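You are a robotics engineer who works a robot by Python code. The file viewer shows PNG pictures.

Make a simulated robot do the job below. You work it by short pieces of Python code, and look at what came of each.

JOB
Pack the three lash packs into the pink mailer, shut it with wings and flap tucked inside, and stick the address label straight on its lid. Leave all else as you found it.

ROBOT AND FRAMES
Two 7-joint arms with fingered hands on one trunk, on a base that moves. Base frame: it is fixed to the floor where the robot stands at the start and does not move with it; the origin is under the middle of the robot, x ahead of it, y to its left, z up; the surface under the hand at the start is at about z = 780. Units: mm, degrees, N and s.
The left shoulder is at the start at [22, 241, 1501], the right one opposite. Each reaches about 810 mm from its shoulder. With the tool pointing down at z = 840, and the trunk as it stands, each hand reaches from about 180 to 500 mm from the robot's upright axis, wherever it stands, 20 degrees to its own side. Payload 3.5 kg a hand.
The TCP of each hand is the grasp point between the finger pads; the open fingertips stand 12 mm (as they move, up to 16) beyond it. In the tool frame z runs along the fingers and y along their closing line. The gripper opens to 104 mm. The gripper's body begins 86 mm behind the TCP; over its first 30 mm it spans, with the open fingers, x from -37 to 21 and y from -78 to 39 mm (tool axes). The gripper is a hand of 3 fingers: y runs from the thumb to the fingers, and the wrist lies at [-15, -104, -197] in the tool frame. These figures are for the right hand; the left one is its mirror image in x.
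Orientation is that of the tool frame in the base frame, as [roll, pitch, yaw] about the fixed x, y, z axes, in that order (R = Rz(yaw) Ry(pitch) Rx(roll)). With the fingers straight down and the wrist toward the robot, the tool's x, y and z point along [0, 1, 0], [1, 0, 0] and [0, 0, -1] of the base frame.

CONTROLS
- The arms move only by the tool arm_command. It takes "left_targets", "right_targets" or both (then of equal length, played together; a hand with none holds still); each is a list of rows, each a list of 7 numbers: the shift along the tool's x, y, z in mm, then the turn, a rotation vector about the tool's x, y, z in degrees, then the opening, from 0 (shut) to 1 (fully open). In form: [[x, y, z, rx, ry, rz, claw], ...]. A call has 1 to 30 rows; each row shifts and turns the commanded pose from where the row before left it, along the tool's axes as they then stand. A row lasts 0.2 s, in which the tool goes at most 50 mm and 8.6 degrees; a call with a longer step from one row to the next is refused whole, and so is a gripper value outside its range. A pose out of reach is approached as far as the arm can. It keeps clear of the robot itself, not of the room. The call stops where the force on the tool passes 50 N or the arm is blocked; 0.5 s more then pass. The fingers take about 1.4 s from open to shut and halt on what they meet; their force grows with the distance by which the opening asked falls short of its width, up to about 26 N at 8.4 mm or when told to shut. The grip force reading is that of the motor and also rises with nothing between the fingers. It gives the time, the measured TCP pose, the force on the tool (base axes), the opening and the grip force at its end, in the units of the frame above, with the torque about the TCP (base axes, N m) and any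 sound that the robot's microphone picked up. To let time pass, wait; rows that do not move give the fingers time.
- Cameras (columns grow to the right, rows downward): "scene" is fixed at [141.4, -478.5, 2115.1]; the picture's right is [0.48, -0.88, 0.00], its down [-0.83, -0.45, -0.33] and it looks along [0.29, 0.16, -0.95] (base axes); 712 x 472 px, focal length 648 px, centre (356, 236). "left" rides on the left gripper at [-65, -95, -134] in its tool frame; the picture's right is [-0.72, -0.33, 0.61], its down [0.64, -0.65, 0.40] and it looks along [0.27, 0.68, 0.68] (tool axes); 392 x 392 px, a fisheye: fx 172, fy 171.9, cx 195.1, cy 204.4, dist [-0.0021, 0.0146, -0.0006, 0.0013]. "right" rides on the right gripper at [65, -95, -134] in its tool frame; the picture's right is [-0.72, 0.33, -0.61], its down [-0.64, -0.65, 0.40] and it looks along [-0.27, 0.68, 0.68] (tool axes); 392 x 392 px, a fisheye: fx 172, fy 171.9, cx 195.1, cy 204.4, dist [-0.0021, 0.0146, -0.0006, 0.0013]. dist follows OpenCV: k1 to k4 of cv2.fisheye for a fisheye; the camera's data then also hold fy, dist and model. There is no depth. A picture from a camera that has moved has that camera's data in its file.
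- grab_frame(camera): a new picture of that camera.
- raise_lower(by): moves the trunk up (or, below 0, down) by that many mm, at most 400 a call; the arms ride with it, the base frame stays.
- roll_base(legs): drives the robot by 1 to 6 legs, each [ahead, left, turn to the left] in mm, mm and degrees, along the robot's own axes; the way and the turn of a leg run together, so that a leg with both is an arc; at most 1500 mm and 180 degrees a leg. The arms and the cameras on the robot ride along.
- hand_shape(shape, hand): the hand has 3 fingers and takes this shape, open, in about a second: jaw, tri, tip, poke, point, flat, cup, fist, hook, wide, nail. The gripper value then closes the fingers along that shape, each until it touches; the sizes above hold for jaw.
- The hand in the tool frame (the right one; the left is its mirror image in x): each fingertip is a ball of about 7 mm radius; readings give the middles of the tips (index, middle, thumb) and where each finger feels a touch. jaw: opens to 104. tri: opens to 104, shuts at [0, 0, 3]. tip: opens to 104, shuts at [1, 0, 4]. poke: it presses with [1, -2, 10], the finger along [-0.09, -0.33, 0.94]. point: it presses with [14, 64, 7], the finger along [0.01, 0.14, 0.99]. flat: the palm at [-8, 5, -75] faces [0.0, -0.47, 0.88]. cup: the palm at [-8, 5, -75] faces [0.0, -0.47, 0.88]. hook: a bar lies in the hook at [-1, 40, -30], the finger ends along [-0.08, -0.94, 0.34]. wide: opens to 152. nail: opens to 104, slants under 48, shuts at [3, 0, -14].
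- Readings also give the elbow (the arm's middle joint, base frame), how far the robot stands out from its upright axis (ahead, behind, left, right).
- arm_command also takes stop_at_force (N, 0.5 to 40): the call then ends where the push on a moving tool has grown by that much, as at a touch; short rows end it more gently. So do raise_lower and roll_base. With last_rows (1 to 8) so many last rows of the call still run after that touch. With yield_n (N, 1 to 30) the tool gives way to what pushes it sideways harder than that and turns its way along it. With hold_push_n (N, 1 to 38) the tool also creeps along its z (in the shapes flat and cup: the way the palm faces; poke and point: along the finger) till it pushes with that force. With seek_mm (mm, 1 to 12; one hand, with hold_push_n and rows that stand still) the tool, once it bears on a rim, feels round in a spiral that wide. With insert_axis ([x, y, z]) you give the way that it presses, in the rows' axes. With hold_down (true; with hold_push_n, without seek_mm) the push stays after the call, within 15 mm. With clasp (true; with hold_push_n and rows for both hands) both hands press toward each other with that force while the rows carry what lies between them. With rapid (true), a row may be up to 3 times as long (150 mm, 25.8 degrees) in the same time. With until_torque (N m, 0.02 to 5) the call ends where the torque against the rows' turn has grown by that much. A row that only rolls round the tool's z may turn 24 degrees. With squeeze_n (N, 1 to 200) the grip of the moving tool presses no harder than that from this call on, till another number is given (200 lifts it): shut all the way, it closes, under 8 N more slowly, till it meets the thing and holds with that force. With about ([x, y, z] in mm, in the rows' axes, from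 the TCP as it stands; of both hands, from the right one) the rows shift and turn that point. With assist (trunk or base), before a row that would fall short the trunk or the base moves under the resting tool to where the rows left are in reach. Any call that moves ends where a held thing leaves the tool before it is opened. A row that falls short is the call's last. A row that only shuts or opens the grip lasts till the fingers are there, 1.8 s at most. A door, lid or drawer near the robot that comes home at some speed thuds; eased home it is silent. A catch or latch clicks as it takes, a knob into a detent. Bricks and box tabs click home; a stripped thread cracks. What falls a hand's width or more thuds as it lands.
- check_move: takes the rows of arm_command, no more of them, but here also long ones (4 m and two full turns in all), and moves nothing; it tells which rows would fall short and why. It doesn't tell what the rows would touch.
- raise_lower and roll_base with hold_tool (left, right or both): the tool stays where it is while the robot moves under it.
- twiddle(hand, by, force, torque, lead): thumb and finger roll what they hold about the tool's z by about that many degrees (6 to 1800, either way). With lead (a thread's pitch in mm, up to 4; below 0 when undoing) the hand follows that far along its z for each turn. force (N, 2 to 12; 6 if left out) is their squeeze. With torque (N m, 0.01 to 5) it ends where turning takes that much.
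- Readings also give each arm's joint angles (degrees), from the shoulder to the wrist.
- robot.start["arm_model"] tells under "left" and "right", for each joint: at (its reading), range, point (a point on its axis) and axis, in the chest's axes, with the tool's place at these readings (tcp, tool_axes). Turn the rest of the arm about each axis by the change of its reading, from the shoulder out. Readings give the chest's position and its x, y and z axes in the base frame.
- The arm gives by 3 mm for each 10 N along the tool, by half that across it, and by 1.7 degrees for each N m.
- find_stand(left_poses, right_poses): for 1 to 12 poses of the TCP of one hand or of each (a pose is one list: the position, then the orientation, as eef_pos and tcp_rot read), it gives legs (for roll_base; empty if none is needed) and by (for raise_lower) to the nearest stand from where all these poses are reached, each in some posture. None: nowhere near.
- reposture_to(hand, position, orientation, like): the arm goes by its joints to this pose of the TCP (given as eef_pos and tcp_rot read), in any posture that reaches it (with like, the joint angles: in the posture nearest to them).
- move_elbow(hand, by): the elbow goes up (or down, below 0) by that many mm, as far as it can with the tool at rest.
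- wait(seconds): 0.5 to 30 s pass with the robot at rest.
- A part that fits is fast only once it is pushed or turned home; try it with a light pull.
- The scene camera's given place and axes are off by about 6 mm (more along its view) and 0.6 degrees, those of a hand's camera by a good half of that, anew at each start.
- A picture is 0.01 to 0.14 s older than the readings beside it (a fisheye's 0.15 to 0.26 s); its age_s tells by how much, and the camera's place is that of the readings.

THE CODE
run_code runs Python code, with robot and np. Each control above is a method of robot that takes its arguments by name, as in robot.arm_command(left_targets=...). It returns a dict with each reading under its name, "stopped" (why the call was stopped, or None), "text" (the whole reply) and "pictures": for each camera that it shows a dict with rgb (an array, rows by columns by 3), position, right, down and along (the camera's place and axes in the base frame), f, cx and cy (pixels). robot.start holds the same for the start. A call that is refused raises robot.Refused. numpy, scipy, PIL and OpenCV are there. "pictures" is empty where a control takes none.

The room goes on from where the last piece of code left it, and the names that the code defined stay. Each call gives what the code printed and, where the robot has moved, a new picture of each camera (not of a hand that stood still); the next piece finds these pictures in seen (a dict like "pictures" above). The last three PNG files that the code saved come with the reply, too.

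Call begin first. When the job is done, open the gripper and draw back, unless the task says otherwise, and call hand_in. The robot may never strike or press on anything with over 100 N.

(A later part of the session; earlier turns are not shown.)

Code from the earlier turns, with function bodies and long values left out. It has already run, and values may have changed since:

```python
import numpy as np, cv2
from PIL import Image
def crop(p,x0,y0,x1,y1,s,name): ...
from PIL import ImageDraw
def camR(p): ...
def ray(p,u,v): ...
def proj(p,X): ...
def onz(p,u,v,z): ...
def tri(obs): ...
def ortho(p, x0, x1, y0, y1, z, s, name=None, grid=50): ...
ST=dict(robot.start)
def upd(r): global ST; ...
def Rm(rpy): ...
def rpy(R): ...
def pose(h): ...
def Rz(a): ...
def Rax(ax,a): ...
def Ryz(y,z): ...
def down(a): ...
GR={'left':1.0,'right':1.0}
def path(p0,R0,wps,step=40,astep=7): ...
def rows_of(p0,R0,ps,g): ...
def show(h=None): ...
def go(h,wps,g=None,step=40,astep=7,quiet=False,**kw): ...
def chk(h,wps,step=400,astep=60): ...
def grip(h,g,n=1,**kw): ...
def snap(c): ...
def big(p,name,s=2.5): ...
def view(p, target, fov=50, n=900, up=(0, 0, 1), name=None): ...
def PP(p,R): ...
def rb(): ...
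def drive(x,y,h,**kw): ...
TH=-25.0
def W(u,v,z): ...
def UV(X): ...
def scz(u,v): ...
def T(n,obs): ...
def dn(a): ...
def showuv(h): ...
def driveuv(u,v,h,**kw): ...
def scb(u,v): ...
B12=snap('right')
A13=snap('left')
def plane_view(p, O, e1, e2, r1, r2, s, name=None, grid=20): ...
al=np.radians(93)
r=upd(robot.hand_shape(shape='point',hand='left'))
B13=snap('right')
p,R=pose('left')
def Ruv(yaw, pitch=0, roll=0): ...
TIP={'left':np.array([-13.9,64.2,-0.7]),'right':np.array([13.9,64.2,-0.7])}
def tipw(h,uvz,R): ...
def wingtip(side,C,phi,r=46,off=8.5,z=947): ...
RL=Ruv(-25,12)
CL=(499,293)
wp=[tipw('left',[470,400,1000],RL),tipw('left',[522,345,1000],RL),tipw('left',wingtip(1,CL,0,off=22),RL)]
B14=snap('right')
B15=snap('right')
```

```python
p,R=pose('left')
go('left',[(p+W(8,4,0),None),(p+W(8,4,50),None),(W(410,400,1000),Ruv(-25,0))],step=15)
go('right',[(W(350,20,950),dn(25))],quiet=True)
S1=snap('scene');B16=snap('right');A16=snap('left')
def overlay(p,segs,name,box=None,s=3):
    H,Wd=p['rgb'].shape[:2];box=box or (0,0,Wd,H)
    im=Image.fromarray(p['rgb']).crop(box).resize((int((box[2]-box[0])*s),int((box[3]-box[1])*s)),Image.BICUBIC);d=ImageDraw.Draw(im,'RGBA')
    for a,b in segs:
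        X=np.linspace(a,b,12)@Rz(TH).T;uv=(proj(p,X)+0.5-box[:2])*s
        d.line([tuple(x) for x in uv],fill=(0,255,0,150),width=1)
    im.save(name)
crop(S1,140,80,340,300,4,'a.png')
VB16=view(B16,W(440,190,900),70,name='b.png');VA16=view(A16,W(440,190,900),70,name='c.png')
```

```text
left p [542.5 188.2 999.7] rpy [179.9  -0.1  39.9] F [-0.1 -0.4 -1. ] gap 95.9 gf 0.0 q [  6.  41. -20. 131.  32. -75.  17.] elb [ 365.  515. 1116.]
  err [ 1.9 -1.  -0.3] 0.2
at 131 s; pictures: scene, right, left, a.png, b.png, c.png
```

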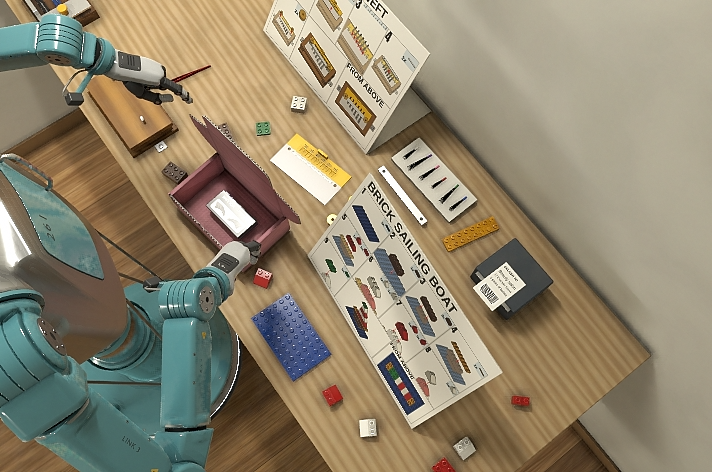

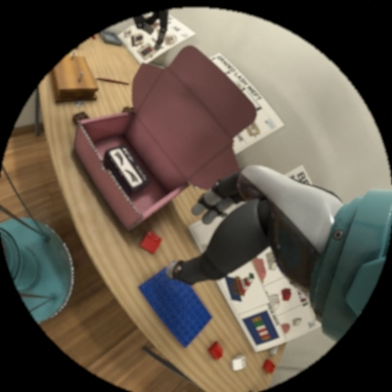

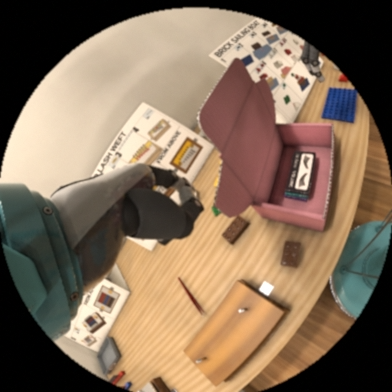

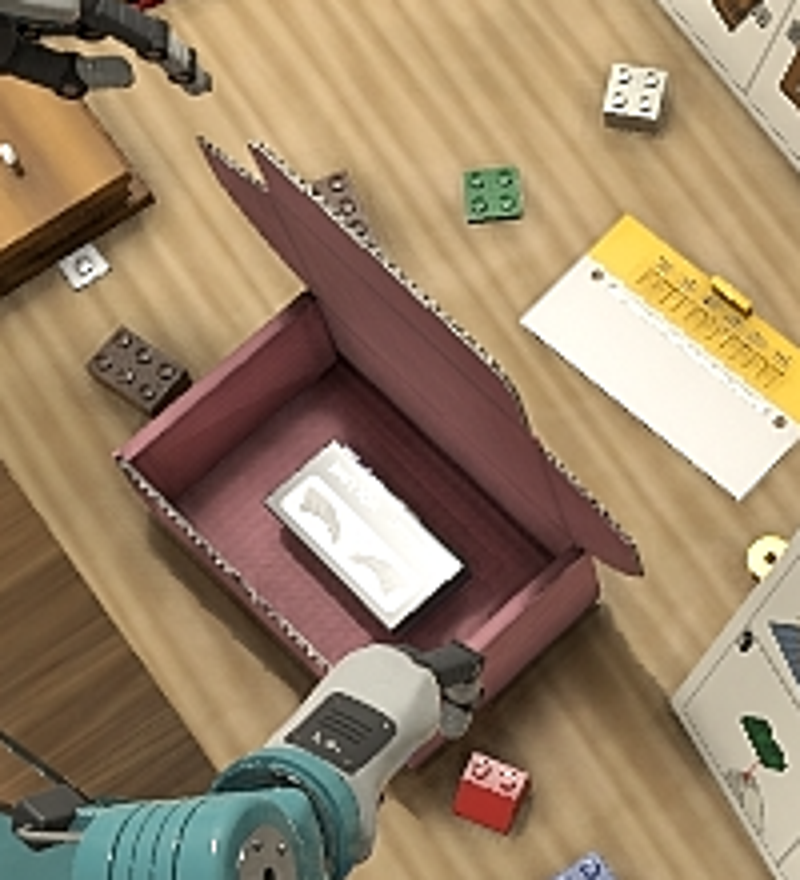

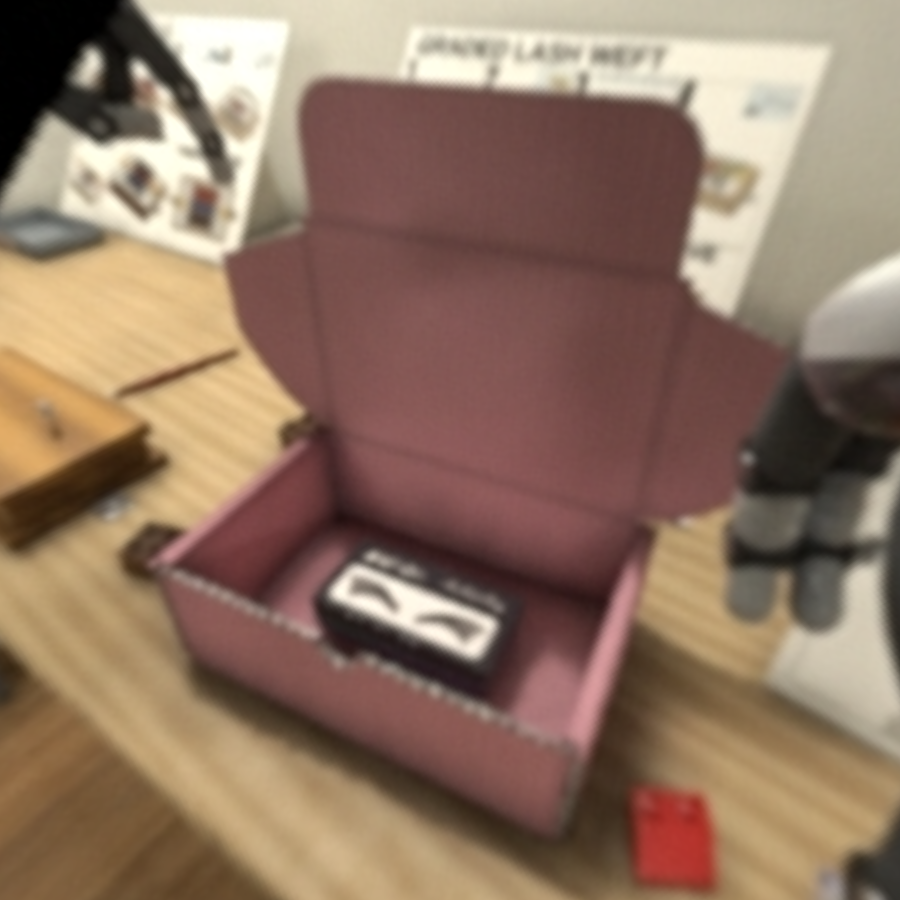

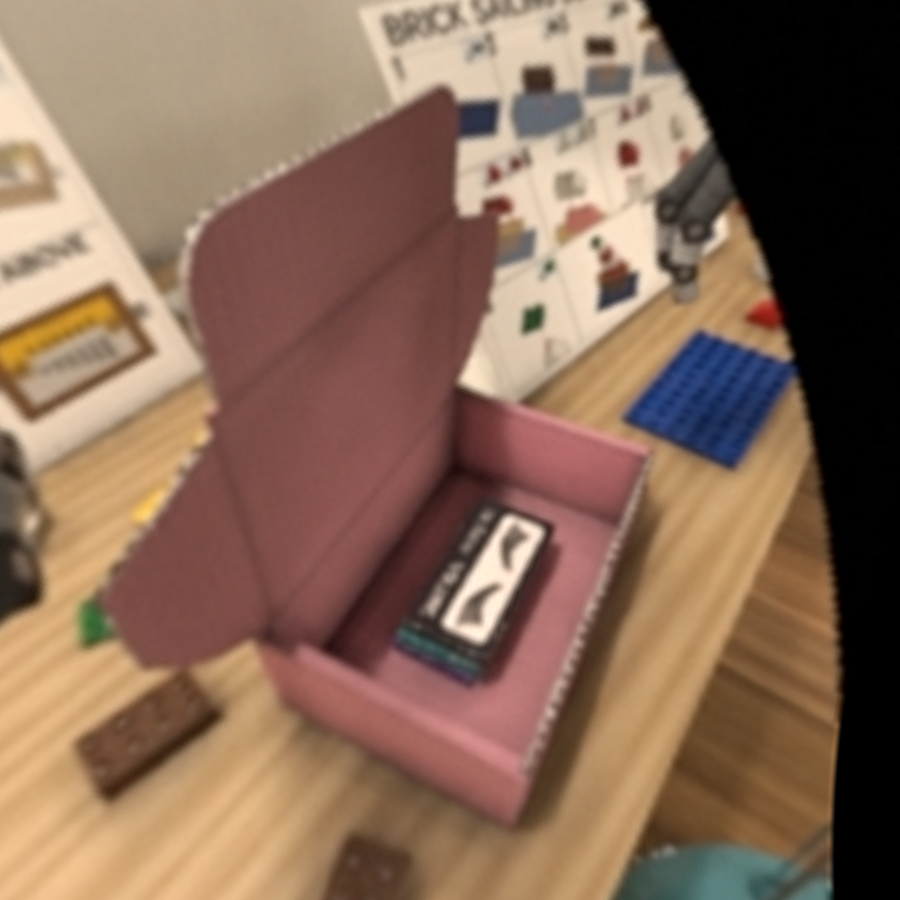

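```python
from scipy.optimize import least_squares
M=dict(u=480.,v=190.,yaw=7.,D=137.,Wd=213.,H=75.,L=131.,hw=98.,al=92.,wl=0.,wr=0.,fl=0.,ww=62.,Lf=64.,s1=100.,s0=57.)
def Bf(M,a,b,z): return np.array([M['u'],M['v'],780])+Rz(M['yaw'])@np.array([a,b,z],float)
def Lf_(M,s,b,n=0):
    # s along lid, n toward lid's inner side
    al=np.radians(M['al']);return Bf(M,-s*np.cos(al)-n*np.sin(al)*1,b,M['H']+s*np.sin(al)-n*np.cos(al))
def Wg(M,side,s,w,o=0):
    ph=np.radians(M['wl'] if side>0 else M['wr'])
    return Lf_(M,s,side*(M['hw']+w*np.cos(ph)+o*np.sin(ph)),w*np.sin(ph)-o*np.cos(ph))
def Fp(M,t,b,o=0):
    ph=np.radians(M['fl']);return Lf_(M,M['L']+t*np.cos(ph)+o*np.sin(ph),b,t*np.sin(ph)-o*np.cos(ph))
def pts(M):
    D,h,H=M['D'],M['Wd']/2,M['H']
    return dict(FL=Bf(M,-D,h,H),FR=Bf(M,-D,-h,H),BL=Bf(M,0,h,H),BR=Bf(M,0,-h,H),FLb=Bf(M,-D,h,0),FRb=Bf(M,-D,-h,0),BLb=Bf(M,0,h,0),BRb=Bf(M,0,-h,0),
      TL=Lf_(M,M['L'],M['hw']),TR=Lf_(M,M['L'],-M['hw']),HL=Lf_(M,0,M['hw']),HR=Lf_(M,0,-M['hw']),
      LW=Wg(M,1,M['s1'],M['ww']),LW0=Wg(M,1,M['s0'],M['ww']),RW=Wg(M,-1,M['s1'],M['ww']),RW0=Wg(M,-1,M['s0'],M['ww']))
def segs(M):
    P=pts(M);S=[(P[a],P[b]) for a,b in [('FL','FR'),('FR','BR'),('BR','BL'),('BL','FL'),('FL','FLb'),('FR','FRb'),('FLb','FRb'),('FLb','BLb'),('FRb','BRb'),('BL','BLb'),('BR','BRb'),('HL','TL'),('TL','TR'),('TR','HR')]]
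    for sd in (1,-1):
        q=[Wg(M,sd,s,w) for s,w in [(3,0),(12,20),(30,43),(M['s0'],M['ww']),(M['s1'],M['ww']),(121,0)]];S+=list(zip(q[:-1],q[1:]))
    q=[Fp(M,t,b) for t,b in [(0,94),(M['Lf']-18,94),(M['Lf']-5,89),(M['Lf'],76),(M['Lf'],-76),(M['Lf']-5,-89),(M['Lf']-18,-94),(0,-94)]];S+=list(zip(q[:-1],q[1:]))
    return S
def fit(M,obs,free,pr=True):
    def res(x):
        m=dict(M);m.update(zip(free,x));P=pts(m);out=[]
        for p,d in obs:
            for n,uv in d.items():
                X=W(*(P[n] if isinstance(n,str) else n(m)));dr=ray(p,*uv);e=X-p['position'];out+=list(e-dr*(e@dr))
        return np.array(out)
    s=least_squares(res,[M[k] for k in free],loss='soft_l1',f_scale=2)
    m=dict(M);m.update(zip(free,[float(v) for v in s.x]))
    if pr: print({k:round(m[k],1) for k in free},'err',np.linalg.norm(s.fun.reshape(-1,3),axis=1))
    return m
M=fit(M,[(VB16,dict(FL=(152,566),FR=(578,750),BR=(655,530),BL=(318,430),TL=(308,221),TR=(690,279),LW=(222,256),FRb=(563,838),FLb=(192,667))),
 (VA16,dict(FL=(524,778),FR=(656,452),BL=(257,640),BR=(460,385),TL=(215,412),LW=(102,590),LW0=(143,667),RW=(496,214),FLb=(513,825)))],['u','v','yaw','D','Wd','H','L','hw','al','wl','wr','ww','s1','s0'])
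overlay(VB16,segs(M),'a.png',s=1);overlay(VA16,segs(M),'b.png',s=1);overlay(S1,segs(M),'c.png',(140,80,340,300),4)
```

```text
{'u': 480.7, 'v': 204.4, 'yaw': 9.9, 'D': 134.9, 'Wd': 213.4, 'H': 73.5, 'L': 133.5, 'hw': 93.4, 'al': 89.0, 'wl': 0.1, 'wr': -1.3, 'ww': 61.6, 's1': 105.2, 's0': 61.7} err [2.4 1.5 1.3 2.  1.2 2.  2.  1.8 4.2 1.2 1.4 2.7 2.2 1.4 3.1 0.9 1.  2.2]
at 131 s; pictures: a.png, b.png, c.png
```

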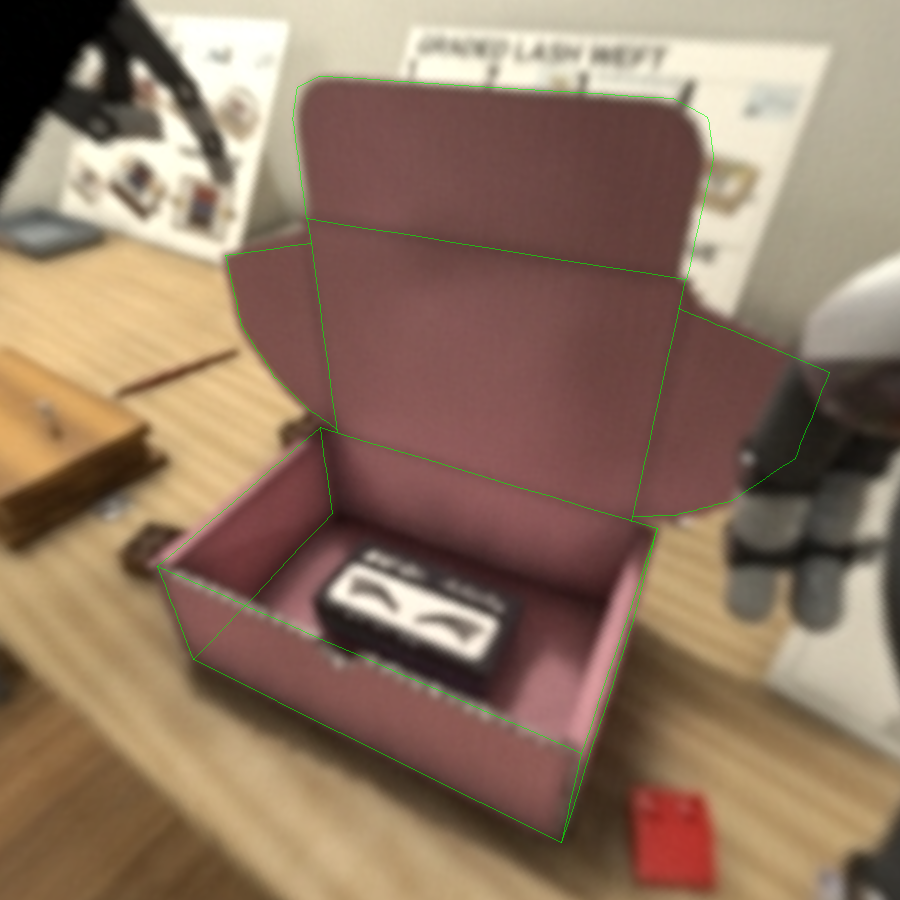

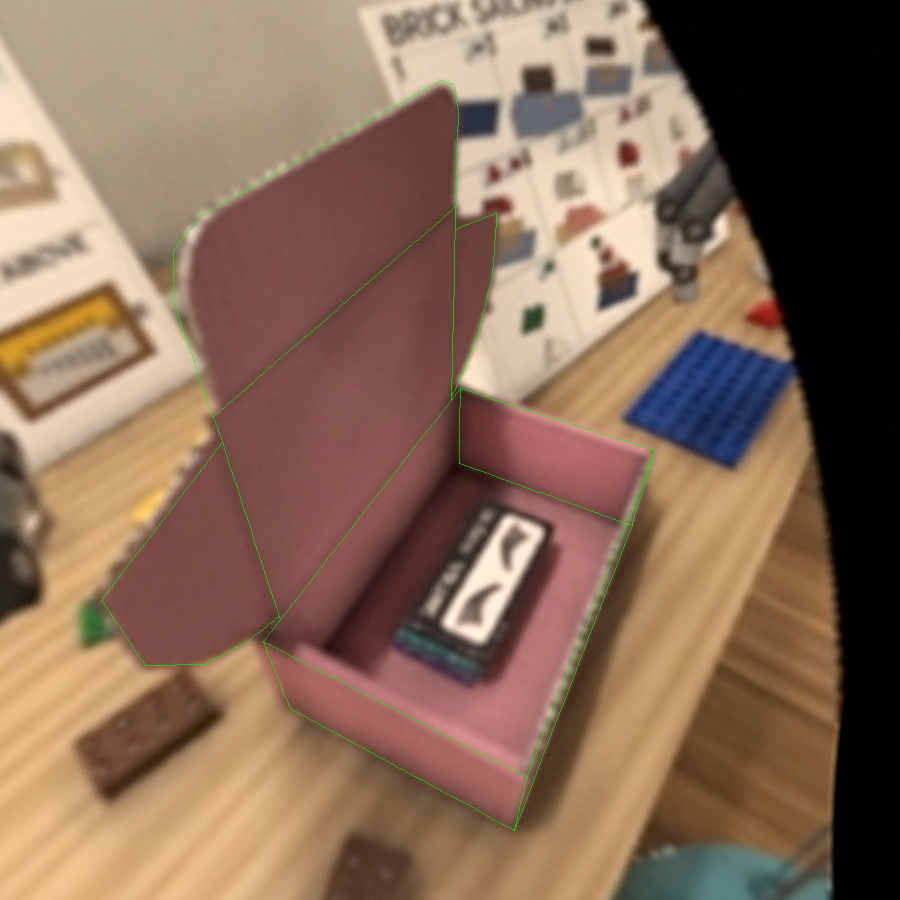

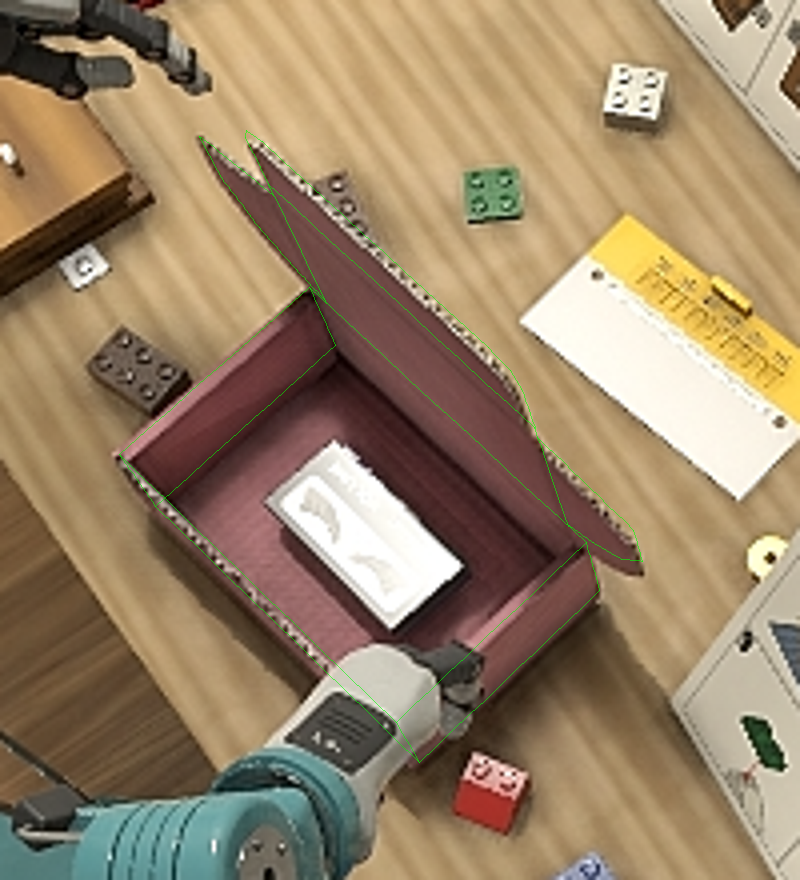

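```python
M.update(hw=95.,ww=61.)
g=Bf(M,-M['D']+1.5,-55,0);print(g)
go('right',[(W(g[0],g[1],900),dn(M['yaw']))],g=0.3,step=25)
go('right',[(W(g[0],g[1],868),dn(M['yaw']))],step=15);showuv('right')
B17=snap('right');VB17=view(B17,W(g[0],g[1],850),60);overlay(VB17,segs(M),'a.png',s=1)
```

```text
[358.6 127.4 780. ]
right p [380.5 -37.9 899.4] rpy [-180.     0.    74.9] F [-0.1 -0.4 -0.2] gap 31.1 gf 0.0 q [  3.  19. -49. 119. -13. -77.  44.] elb [  31. -149. 1053.]
  err [ 1.7 -1.8 -0.6] 0.0 
right p [378.3 -33.8 868.3] rpy [-180.    0.   75.] F [-0.7  0.2 -0.2] gap 32.0 gf 0.0 q [  1.  19. -50. 113. -15. -71.  46.] elb [  24. -148. 1053.]
  err [-0.5  2.3  0.3] 0.1 
right uv [357.1 129.2 868.3] y [98. 17. -0.] z [  -0.   -0. -100.] tips [378.5 139.5 864.9] [381.3 122.  864.7] [334.1 125.5 865. ] elb [  84. -124. 1053.] Fuv [-0.7 -0.1 -0.2]
at 133 s; pictures: scene, right, a.png
```

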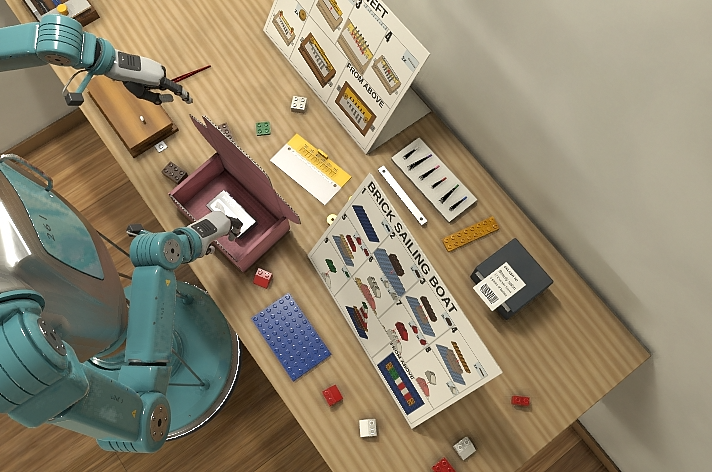

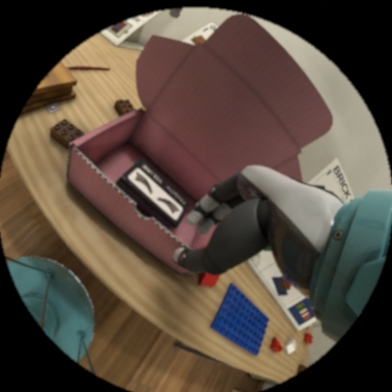

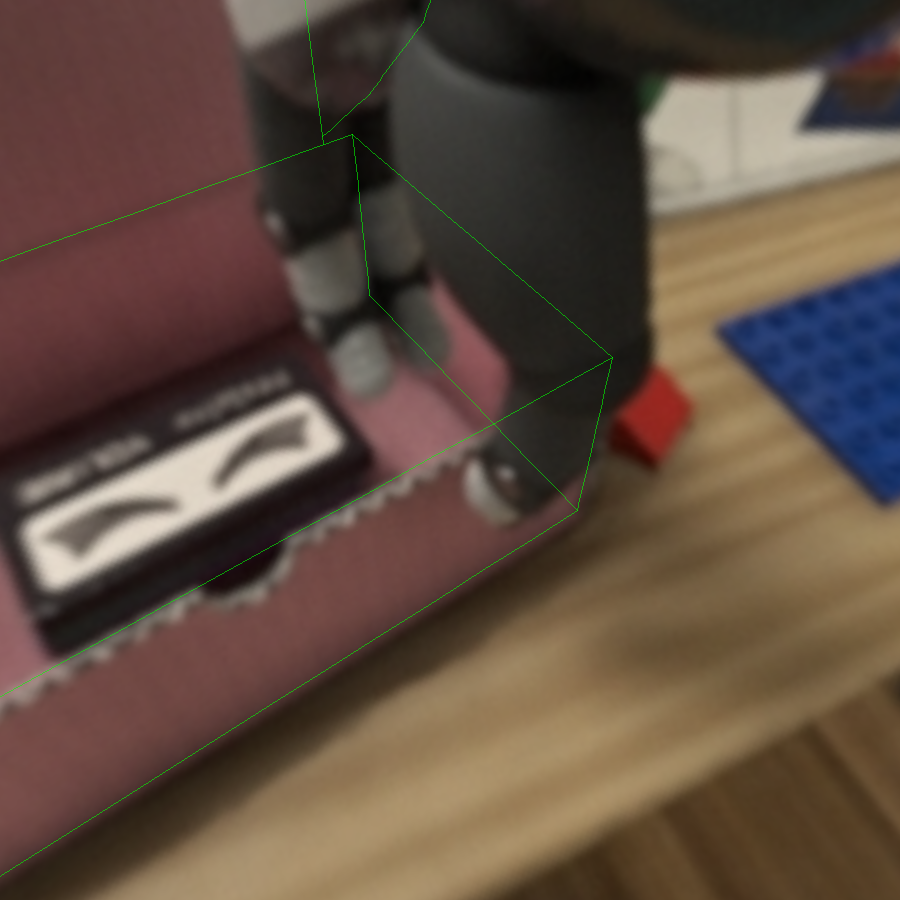

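```python
go('right',[(W(g[0]-2,g[1],838),dn(M['yaw']))],step=10,stop_at_force=3)
grip('right',0,n=2,squeeze_n=18);print(ST['right_fingertips'],ST.get('right_touch'))
M2=dict(M);M2.update(u=497.,v=195.,yaw=0.)
g2=Bf(M2,-M['D']-0.5,-55,0);p,R=pose('right')
go('right',[(W(g2[0],g2[1],p[2]),dn(0))],step=4,astep=1.5);showuv('right');print(ST['right_fingertips'],ST.get('right_touch'))
M=M2
B18=snap('right');VB18=view(B18,W(450,230,900),90);overlay(VB18,segs(M),'a.png',s=1)
A18=snap('left');VA18=view(A18,W(450,220,900),70);overlay(VA18,segs(M),'b.png',s=1)
```

```text
right p [377.5 -36.3 838.8] rpy [180.    0.2  74.4] F [-1.1 -0.7  0.1] gap 32.0 gf 0.0 q [  1.  19. -50. 107. -16. -66.  48.] elb [  23. -144. 1058.]
  err [ 0.5 -1.   0.8] 0.5 
right p [377.2 -36.3 838.6] rpy [180.    0.2  74.4] F [ 0.  -0.8 -0.1] gap 0.0 gf 18.3 q [  1.  19. -50. 107. -16. -66.  48.] elb [  21. -144. 1056.]
[[8.2, 2.0, 4.4], [-11.6, 3.2, 3.0], [0.3, -10.0, 1.1]] [[7.9, -2.4, 3.9], [-11.0, -2.2, 3.2], [2.1, -5.3, 1.7]]
right p [386.3 -26.  837.3] rpy [-179.9   -0.1   65.3] F [-0.5  0.5  0. ] gap 0.0 gf 17.9 q [ -0.  12. -49. 104. -24. -70.  54.] elb [  30. -113. 1049.]
  err [-0.6 -0.1 -1.3] 0.3 
right uv [361.1 139.7 837.3] y [100.   1.  -0.] z [  -0.    0. -100.] tips [363.2 148.4 834.3] [364.  129.1 833.3] [350.1 139.1 835.6] elb [  75.  -89. 1049.] Fuv [-0.7  0.2  0. ]
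[[8.7, 2.2, 3.0], [-10.6, 2.9, 4.0], [-0.5, -11.0, 1.7]] [[8.0, -3.7, 3.5], [-10.8, -1.2, 3.6], [0.5, -4.9, 2.2]]
at 139 s; pictures: scene, right, a.png, b.png
```

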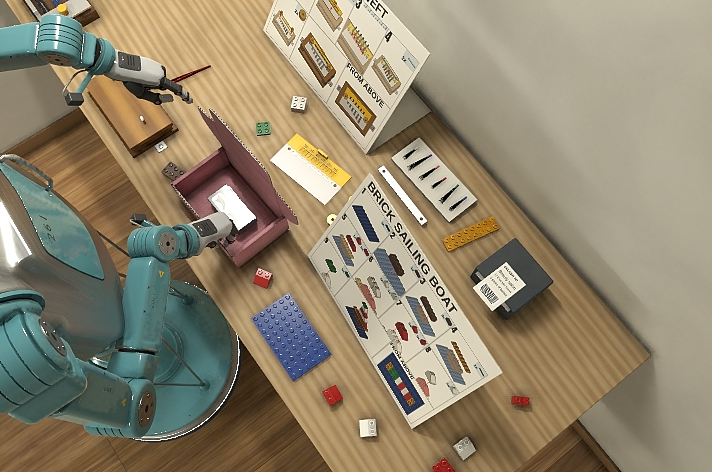

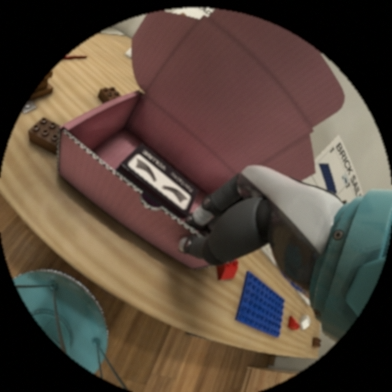

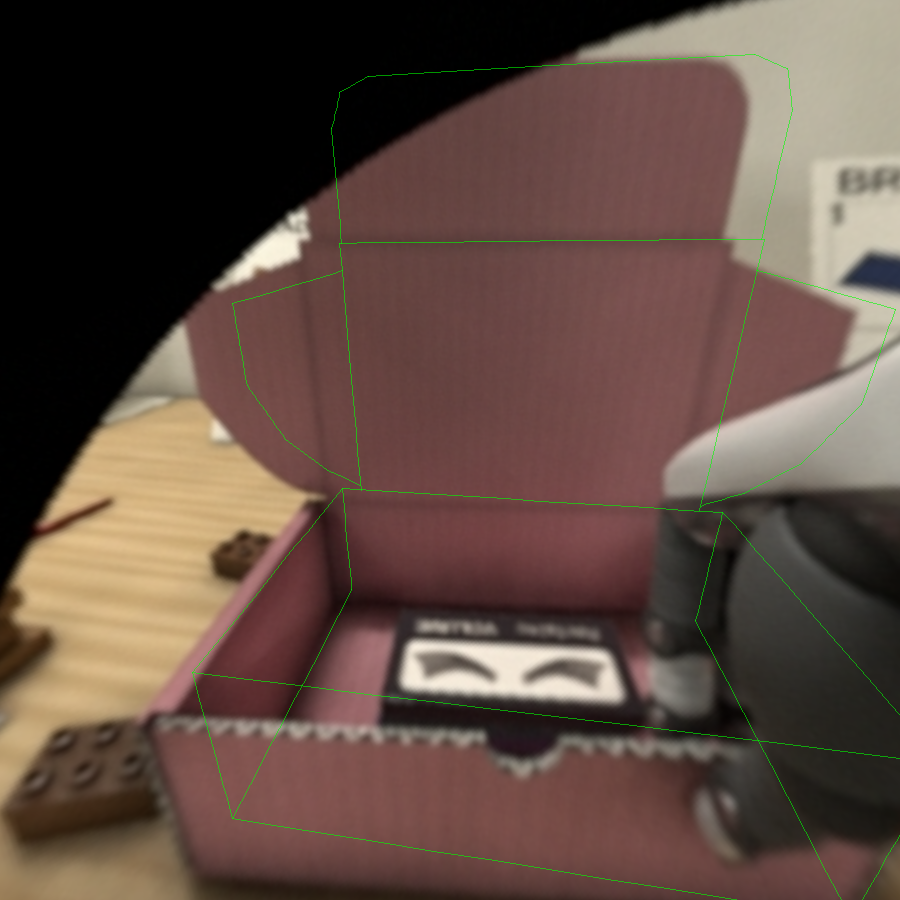

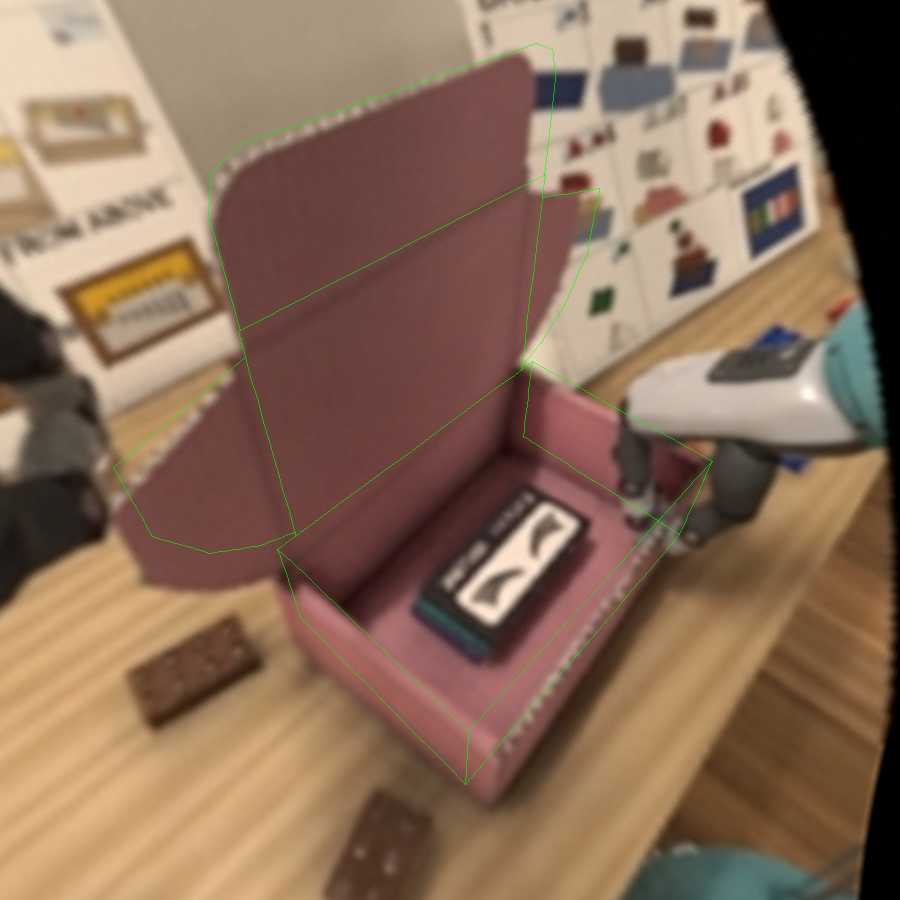

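```python
p,R=pose('right')
go('right',[(p+W(2,0,0),dn(-4.5))],step=4,astep=1,quiet=True)
go('right',[(p+W(2,0,0),dn(0))],step=4,astep=1,quiet=True)
r=upd(robot.arm_command(right_targets=[[0,0,0,0,0,0,0]]*8,hold_push_n=7,hold_down=True));print(r['stopped']);showuv('right');print(ST['right_fingertips'],ST.get('right_touch'))
B18=snap('right');VB18=view(B18,W(450,230,900),90);overlay(VB18,segs(M),'a.png',s=1)
A18=snap('left');VA18=view(A18,W(450,220,900),70);overlay(VA18,segs(M),'b.png',s=1)
```

```text
None
right uv [363.1 138.7 837.5] y [100.   0.  -0.] z [  -0.    0. -100.] tips [365.  147.1 833.7] [367.4 128.7 834.5] [353.4 140.2 835.7] elb [  77.  -88. 1045.] Fuv [-2.2 -1.6  6.8]
[[8.3, 1.9, 3.8], [-10.0, 4.3, 3.0], [1.5, -9.7, 1.8]] [[7.2, -2.2, 4.7], [-9.9, -1.8, 3.2], [1.4, -4.9, 2.3]]
at 144 s; pictures: scene, a.png, b.png
```

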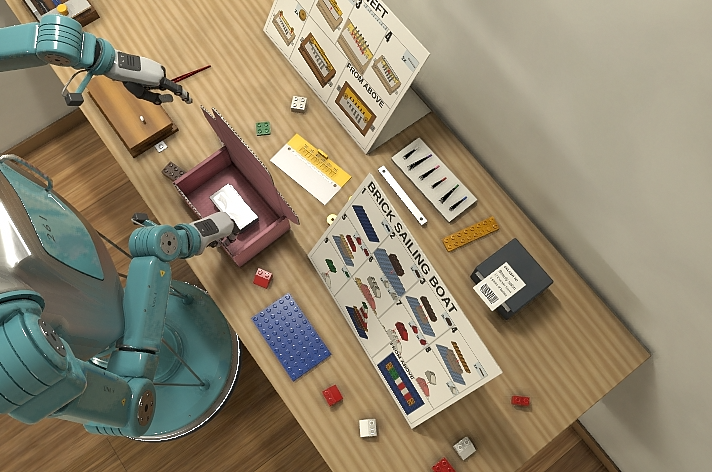

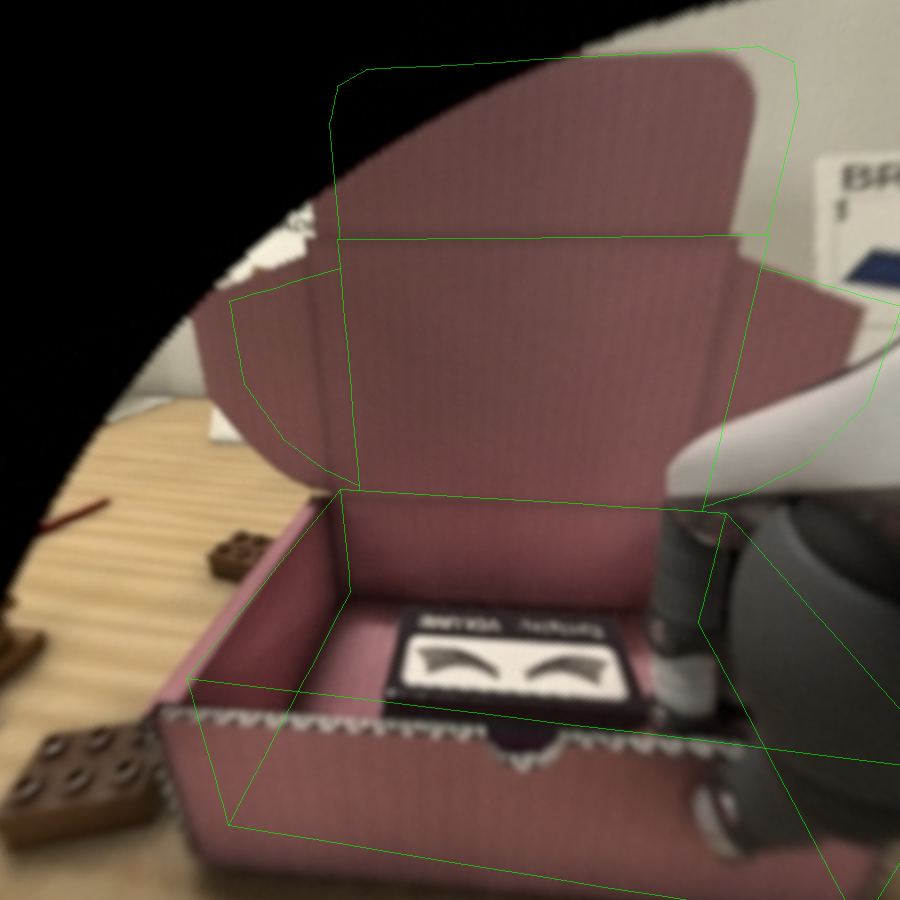

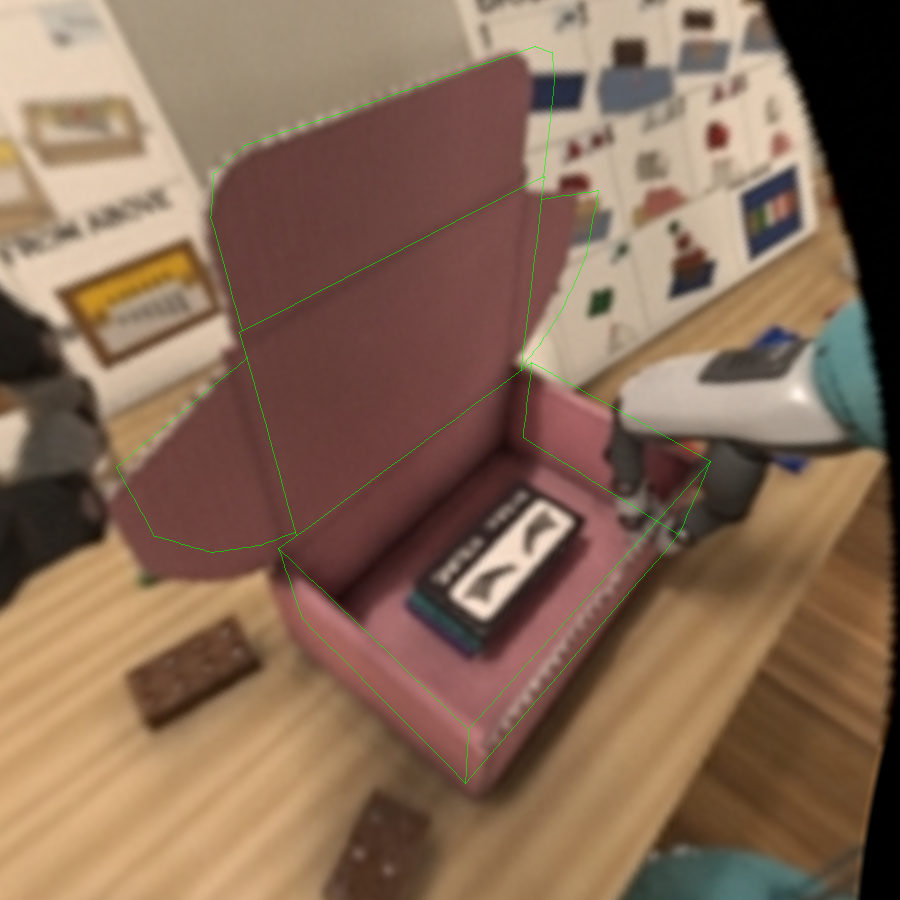

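```python
M=fit(M,[(VB18,dict(FL=(152,710),BL=(312,497),TL=(306,238),TR=(741,237),RW=(866,308),FLb=(196,865))),
 (VA18,dict(FL=(482,752),BL=(270,572),BR=(524,362),LW=(110,500),LW0=(142,570),RW=(579,191),FLb=(479,798)))],['u','v','yaw','al'])
def wtip(M,side,phi,r=46,off=8.5,s=94):
    m=dict(M);m['wl' if side>0 else 'wr']=phi;return Wg(m,side,s,r,off)
t0=wtip(M,1,0,off=22);print(t0)
go('left',[tipw('left',t0+[0,5,50],RL),tipw('left',t0,RL)],step=20);showuv('left')
go('left',[tipw('left',wtip(M,1,a),RL) for a in range(0,61,10)],step=5);showuv('left');showuv('right')
B19=snap('right');VB19=view(B19,W(450,230,900),90);m=dict(M,wl=60);overlay(VB19,segs(m),'a.png',s=1)
A19=snap('left');VA19=view(A19,W(450,240,900),80);overlay(VA19,segs(m),'b.png',s=1)
overlay(snap('scene'),segs(m),'c.png',(140,80,340,300),4)
```

```text
{'u': 492.0, 'v': 205.7, 'yaw': 3.3, 'al': 89.7} err [0.6 2.  1.  0.9 1.3 2.2 0.6 2.4 5.2 1.5 2.  1.6 2.4]
[505.2 347.7 947.7]
left p [574.2 157.5 960. ] rpy [-168.     0.2   40. ] F [ 0.4  0.6 -0.1] gap 95.9 gf 0.1 q [ 22.  32. -30. 111.  34. -84.  13.] elb [ 411.  450. 1106.]
  err [-0.8 -1.3 -0.3] 0.2 
left uv [453.8 385.4 960. ] y [ 89. -41. -21.] z [-19.   8. -98.] tips [502.4 347.1 946.6] [ 462.5  391.1 1016.7] [478.7 353.6 979.7] elb [ 182.  581. 1106.] Fuv [ 0.1  0.7 -0.1]
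left p [516.9 166.9 959.1] rpy [-168.1   -0.2   40.2] F [2.4 1.1 0.5] gap 95.9 gf 0.1 q [ 14.  34. -32. 123.  29. -86.  20.] elb [ 383.  473. 1098.]
  err [ 1.2  1.4 -0.9] 0.3 
left uv [397.9 369.7 959.1] y [ 89. -41. -21.] z [-19.   9. -98.] tips [446.7 331.7 945.7] [ 406.4  375.1 1015.8] [422.8 337.9 978.7] elb [ 147.  591. 1098.] Fuv [1.7 2.  0.5]
right uv [361.5 139.3 836.3] y [100.   0.  -0.] z [  -0.    0. -100.] tips [363.4 146.6 833.1] [364.8 126.2 832.7] [351.5 138.7 833.3] elb [  75.  -89. 1046.] Fuv [-5.2 -1.4  8.6]
at 149 s; pictures: scene, left, a.png, b.png, c.png
```

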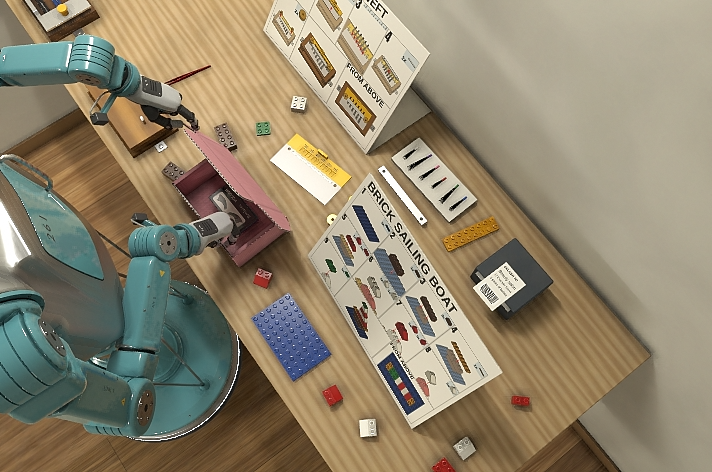

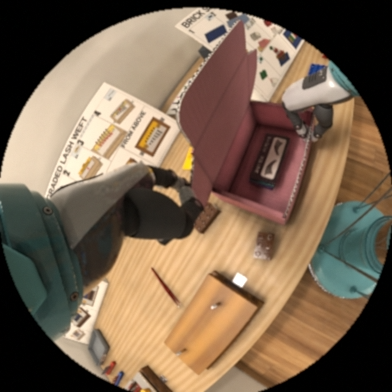

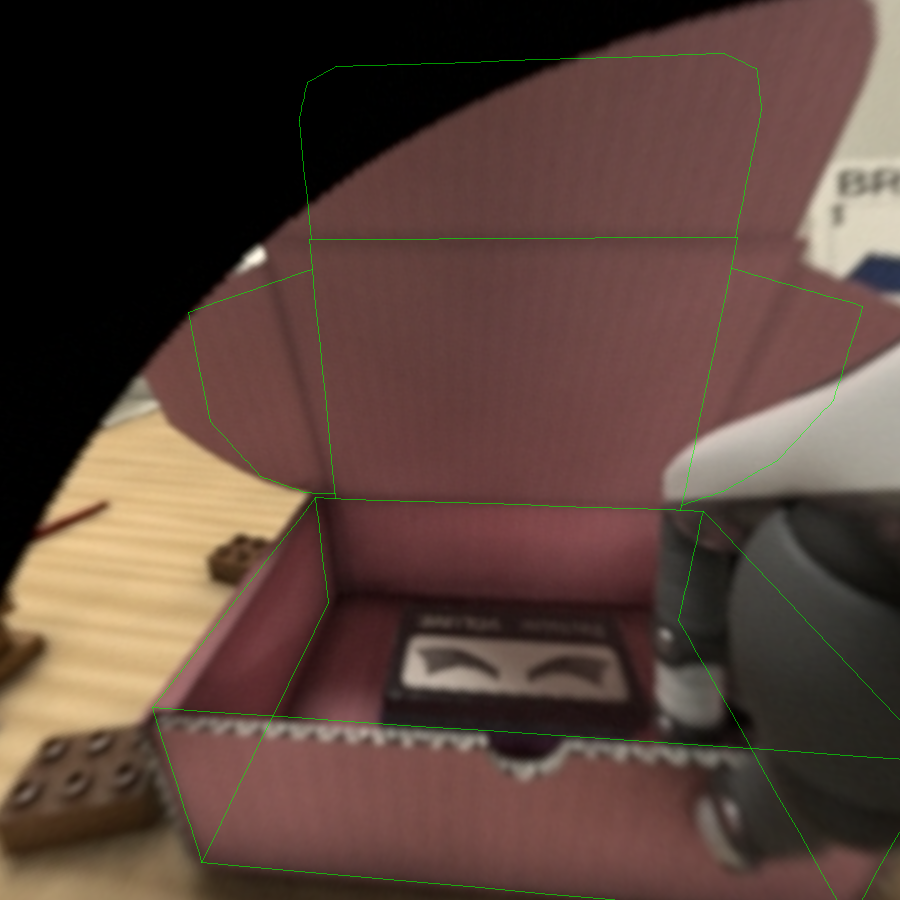

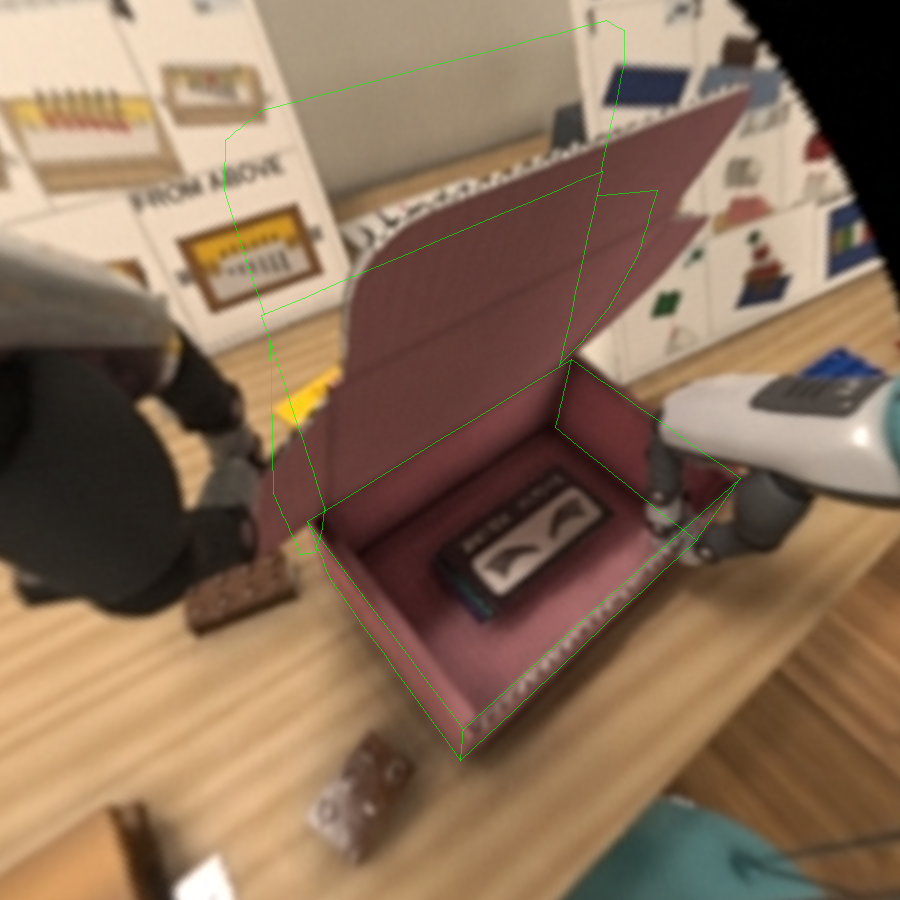

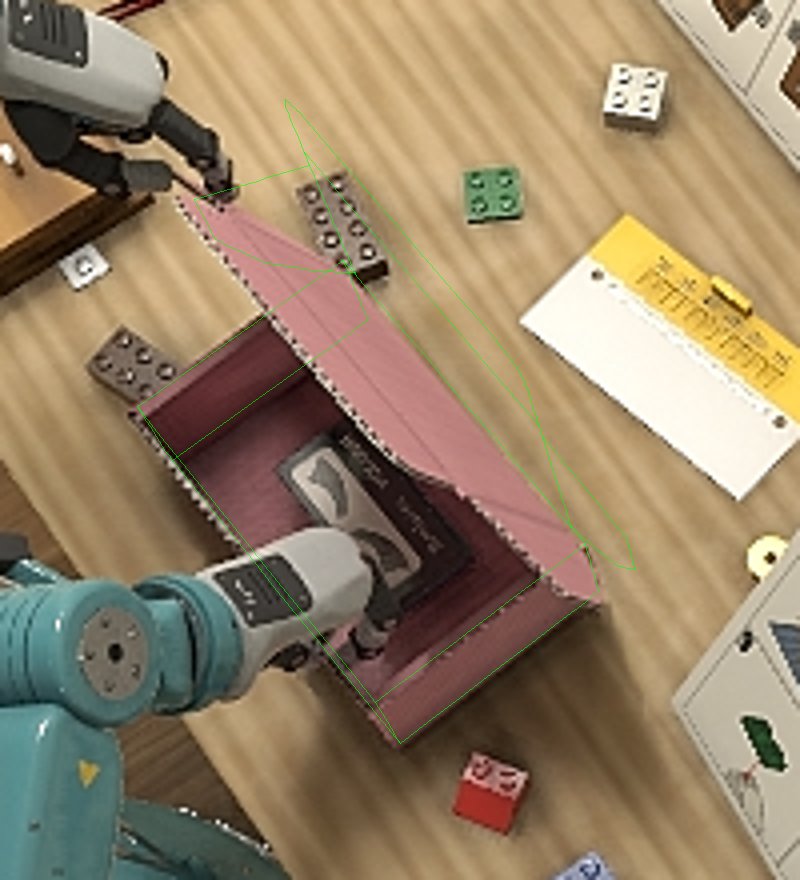

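```python
def mf(t=1.0):
    r=upd(robot.wait(seconds=t));print('meanF L',UV(r['left_mean force']),'R',UV(r['right_mean force']),'touch',r.get('left_touch'),r.get('right_touch'));return r
mf()
m=fit(M,[(VB19,dict(FL=(150,712),TR=(808,240))),(VA19,dict(FL=(462,735),RW=(706,217),TL=(335,378)))],['u','v','yaw','al'])
go('left',[tipw('left',wtip(M,1,a),RL) for a in (40,20,0)]+[tipw('left',t0,RL)],step=6)
mf()
B20=snap('right');VB20=view(B20,W(450,230,900),90);overlay(VB20,segs(M),'a.png',s=1)
A20=snap('left');VA20=view(A20,W(450,240,900),80);overlay(VA20,segs(M),'b.png',s=1)
overlay(snap('scene'),segs(M),'c.png',(140,80,340,300),4)
```

```text
meanF L [2.  2.4 0.2] R [-3.8 -1.9  7.7] touch [[-16.5, 58.5, 3.5], None, None] [[8.4, -3.3, 3.8], [-12.2, -1.8, 3.9], [1.4, -5.4, 2.0]]
{'u': 488.8, 'v': 202.2, 'yaw': 2.4, 'al': 73.4} err [0.4 1.3 2.7 1.5 3.6]
left p [574.4 157.2 961.5] rpy [-168.     0.1   39.7] F [-0.2  0.6 -1. ] gap 0.0 gf 0.1 q [ 22.  33. -31. 111.  34. -84.  13.] elb [ 416.  446. 1110.]
  err [-0.6 -1.6  1.2] 0.3 
meanF L [ 0.   0.1 -0.1] R [-3.1  0.1  6.2] touch None [[4.1, -2.1, 4.4], [-11.2, -0.8, 4.5], [-0.4, -5.0, 1.5]]
at 154 s; pictures: scene, left, a.png, b.png, c.png
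```

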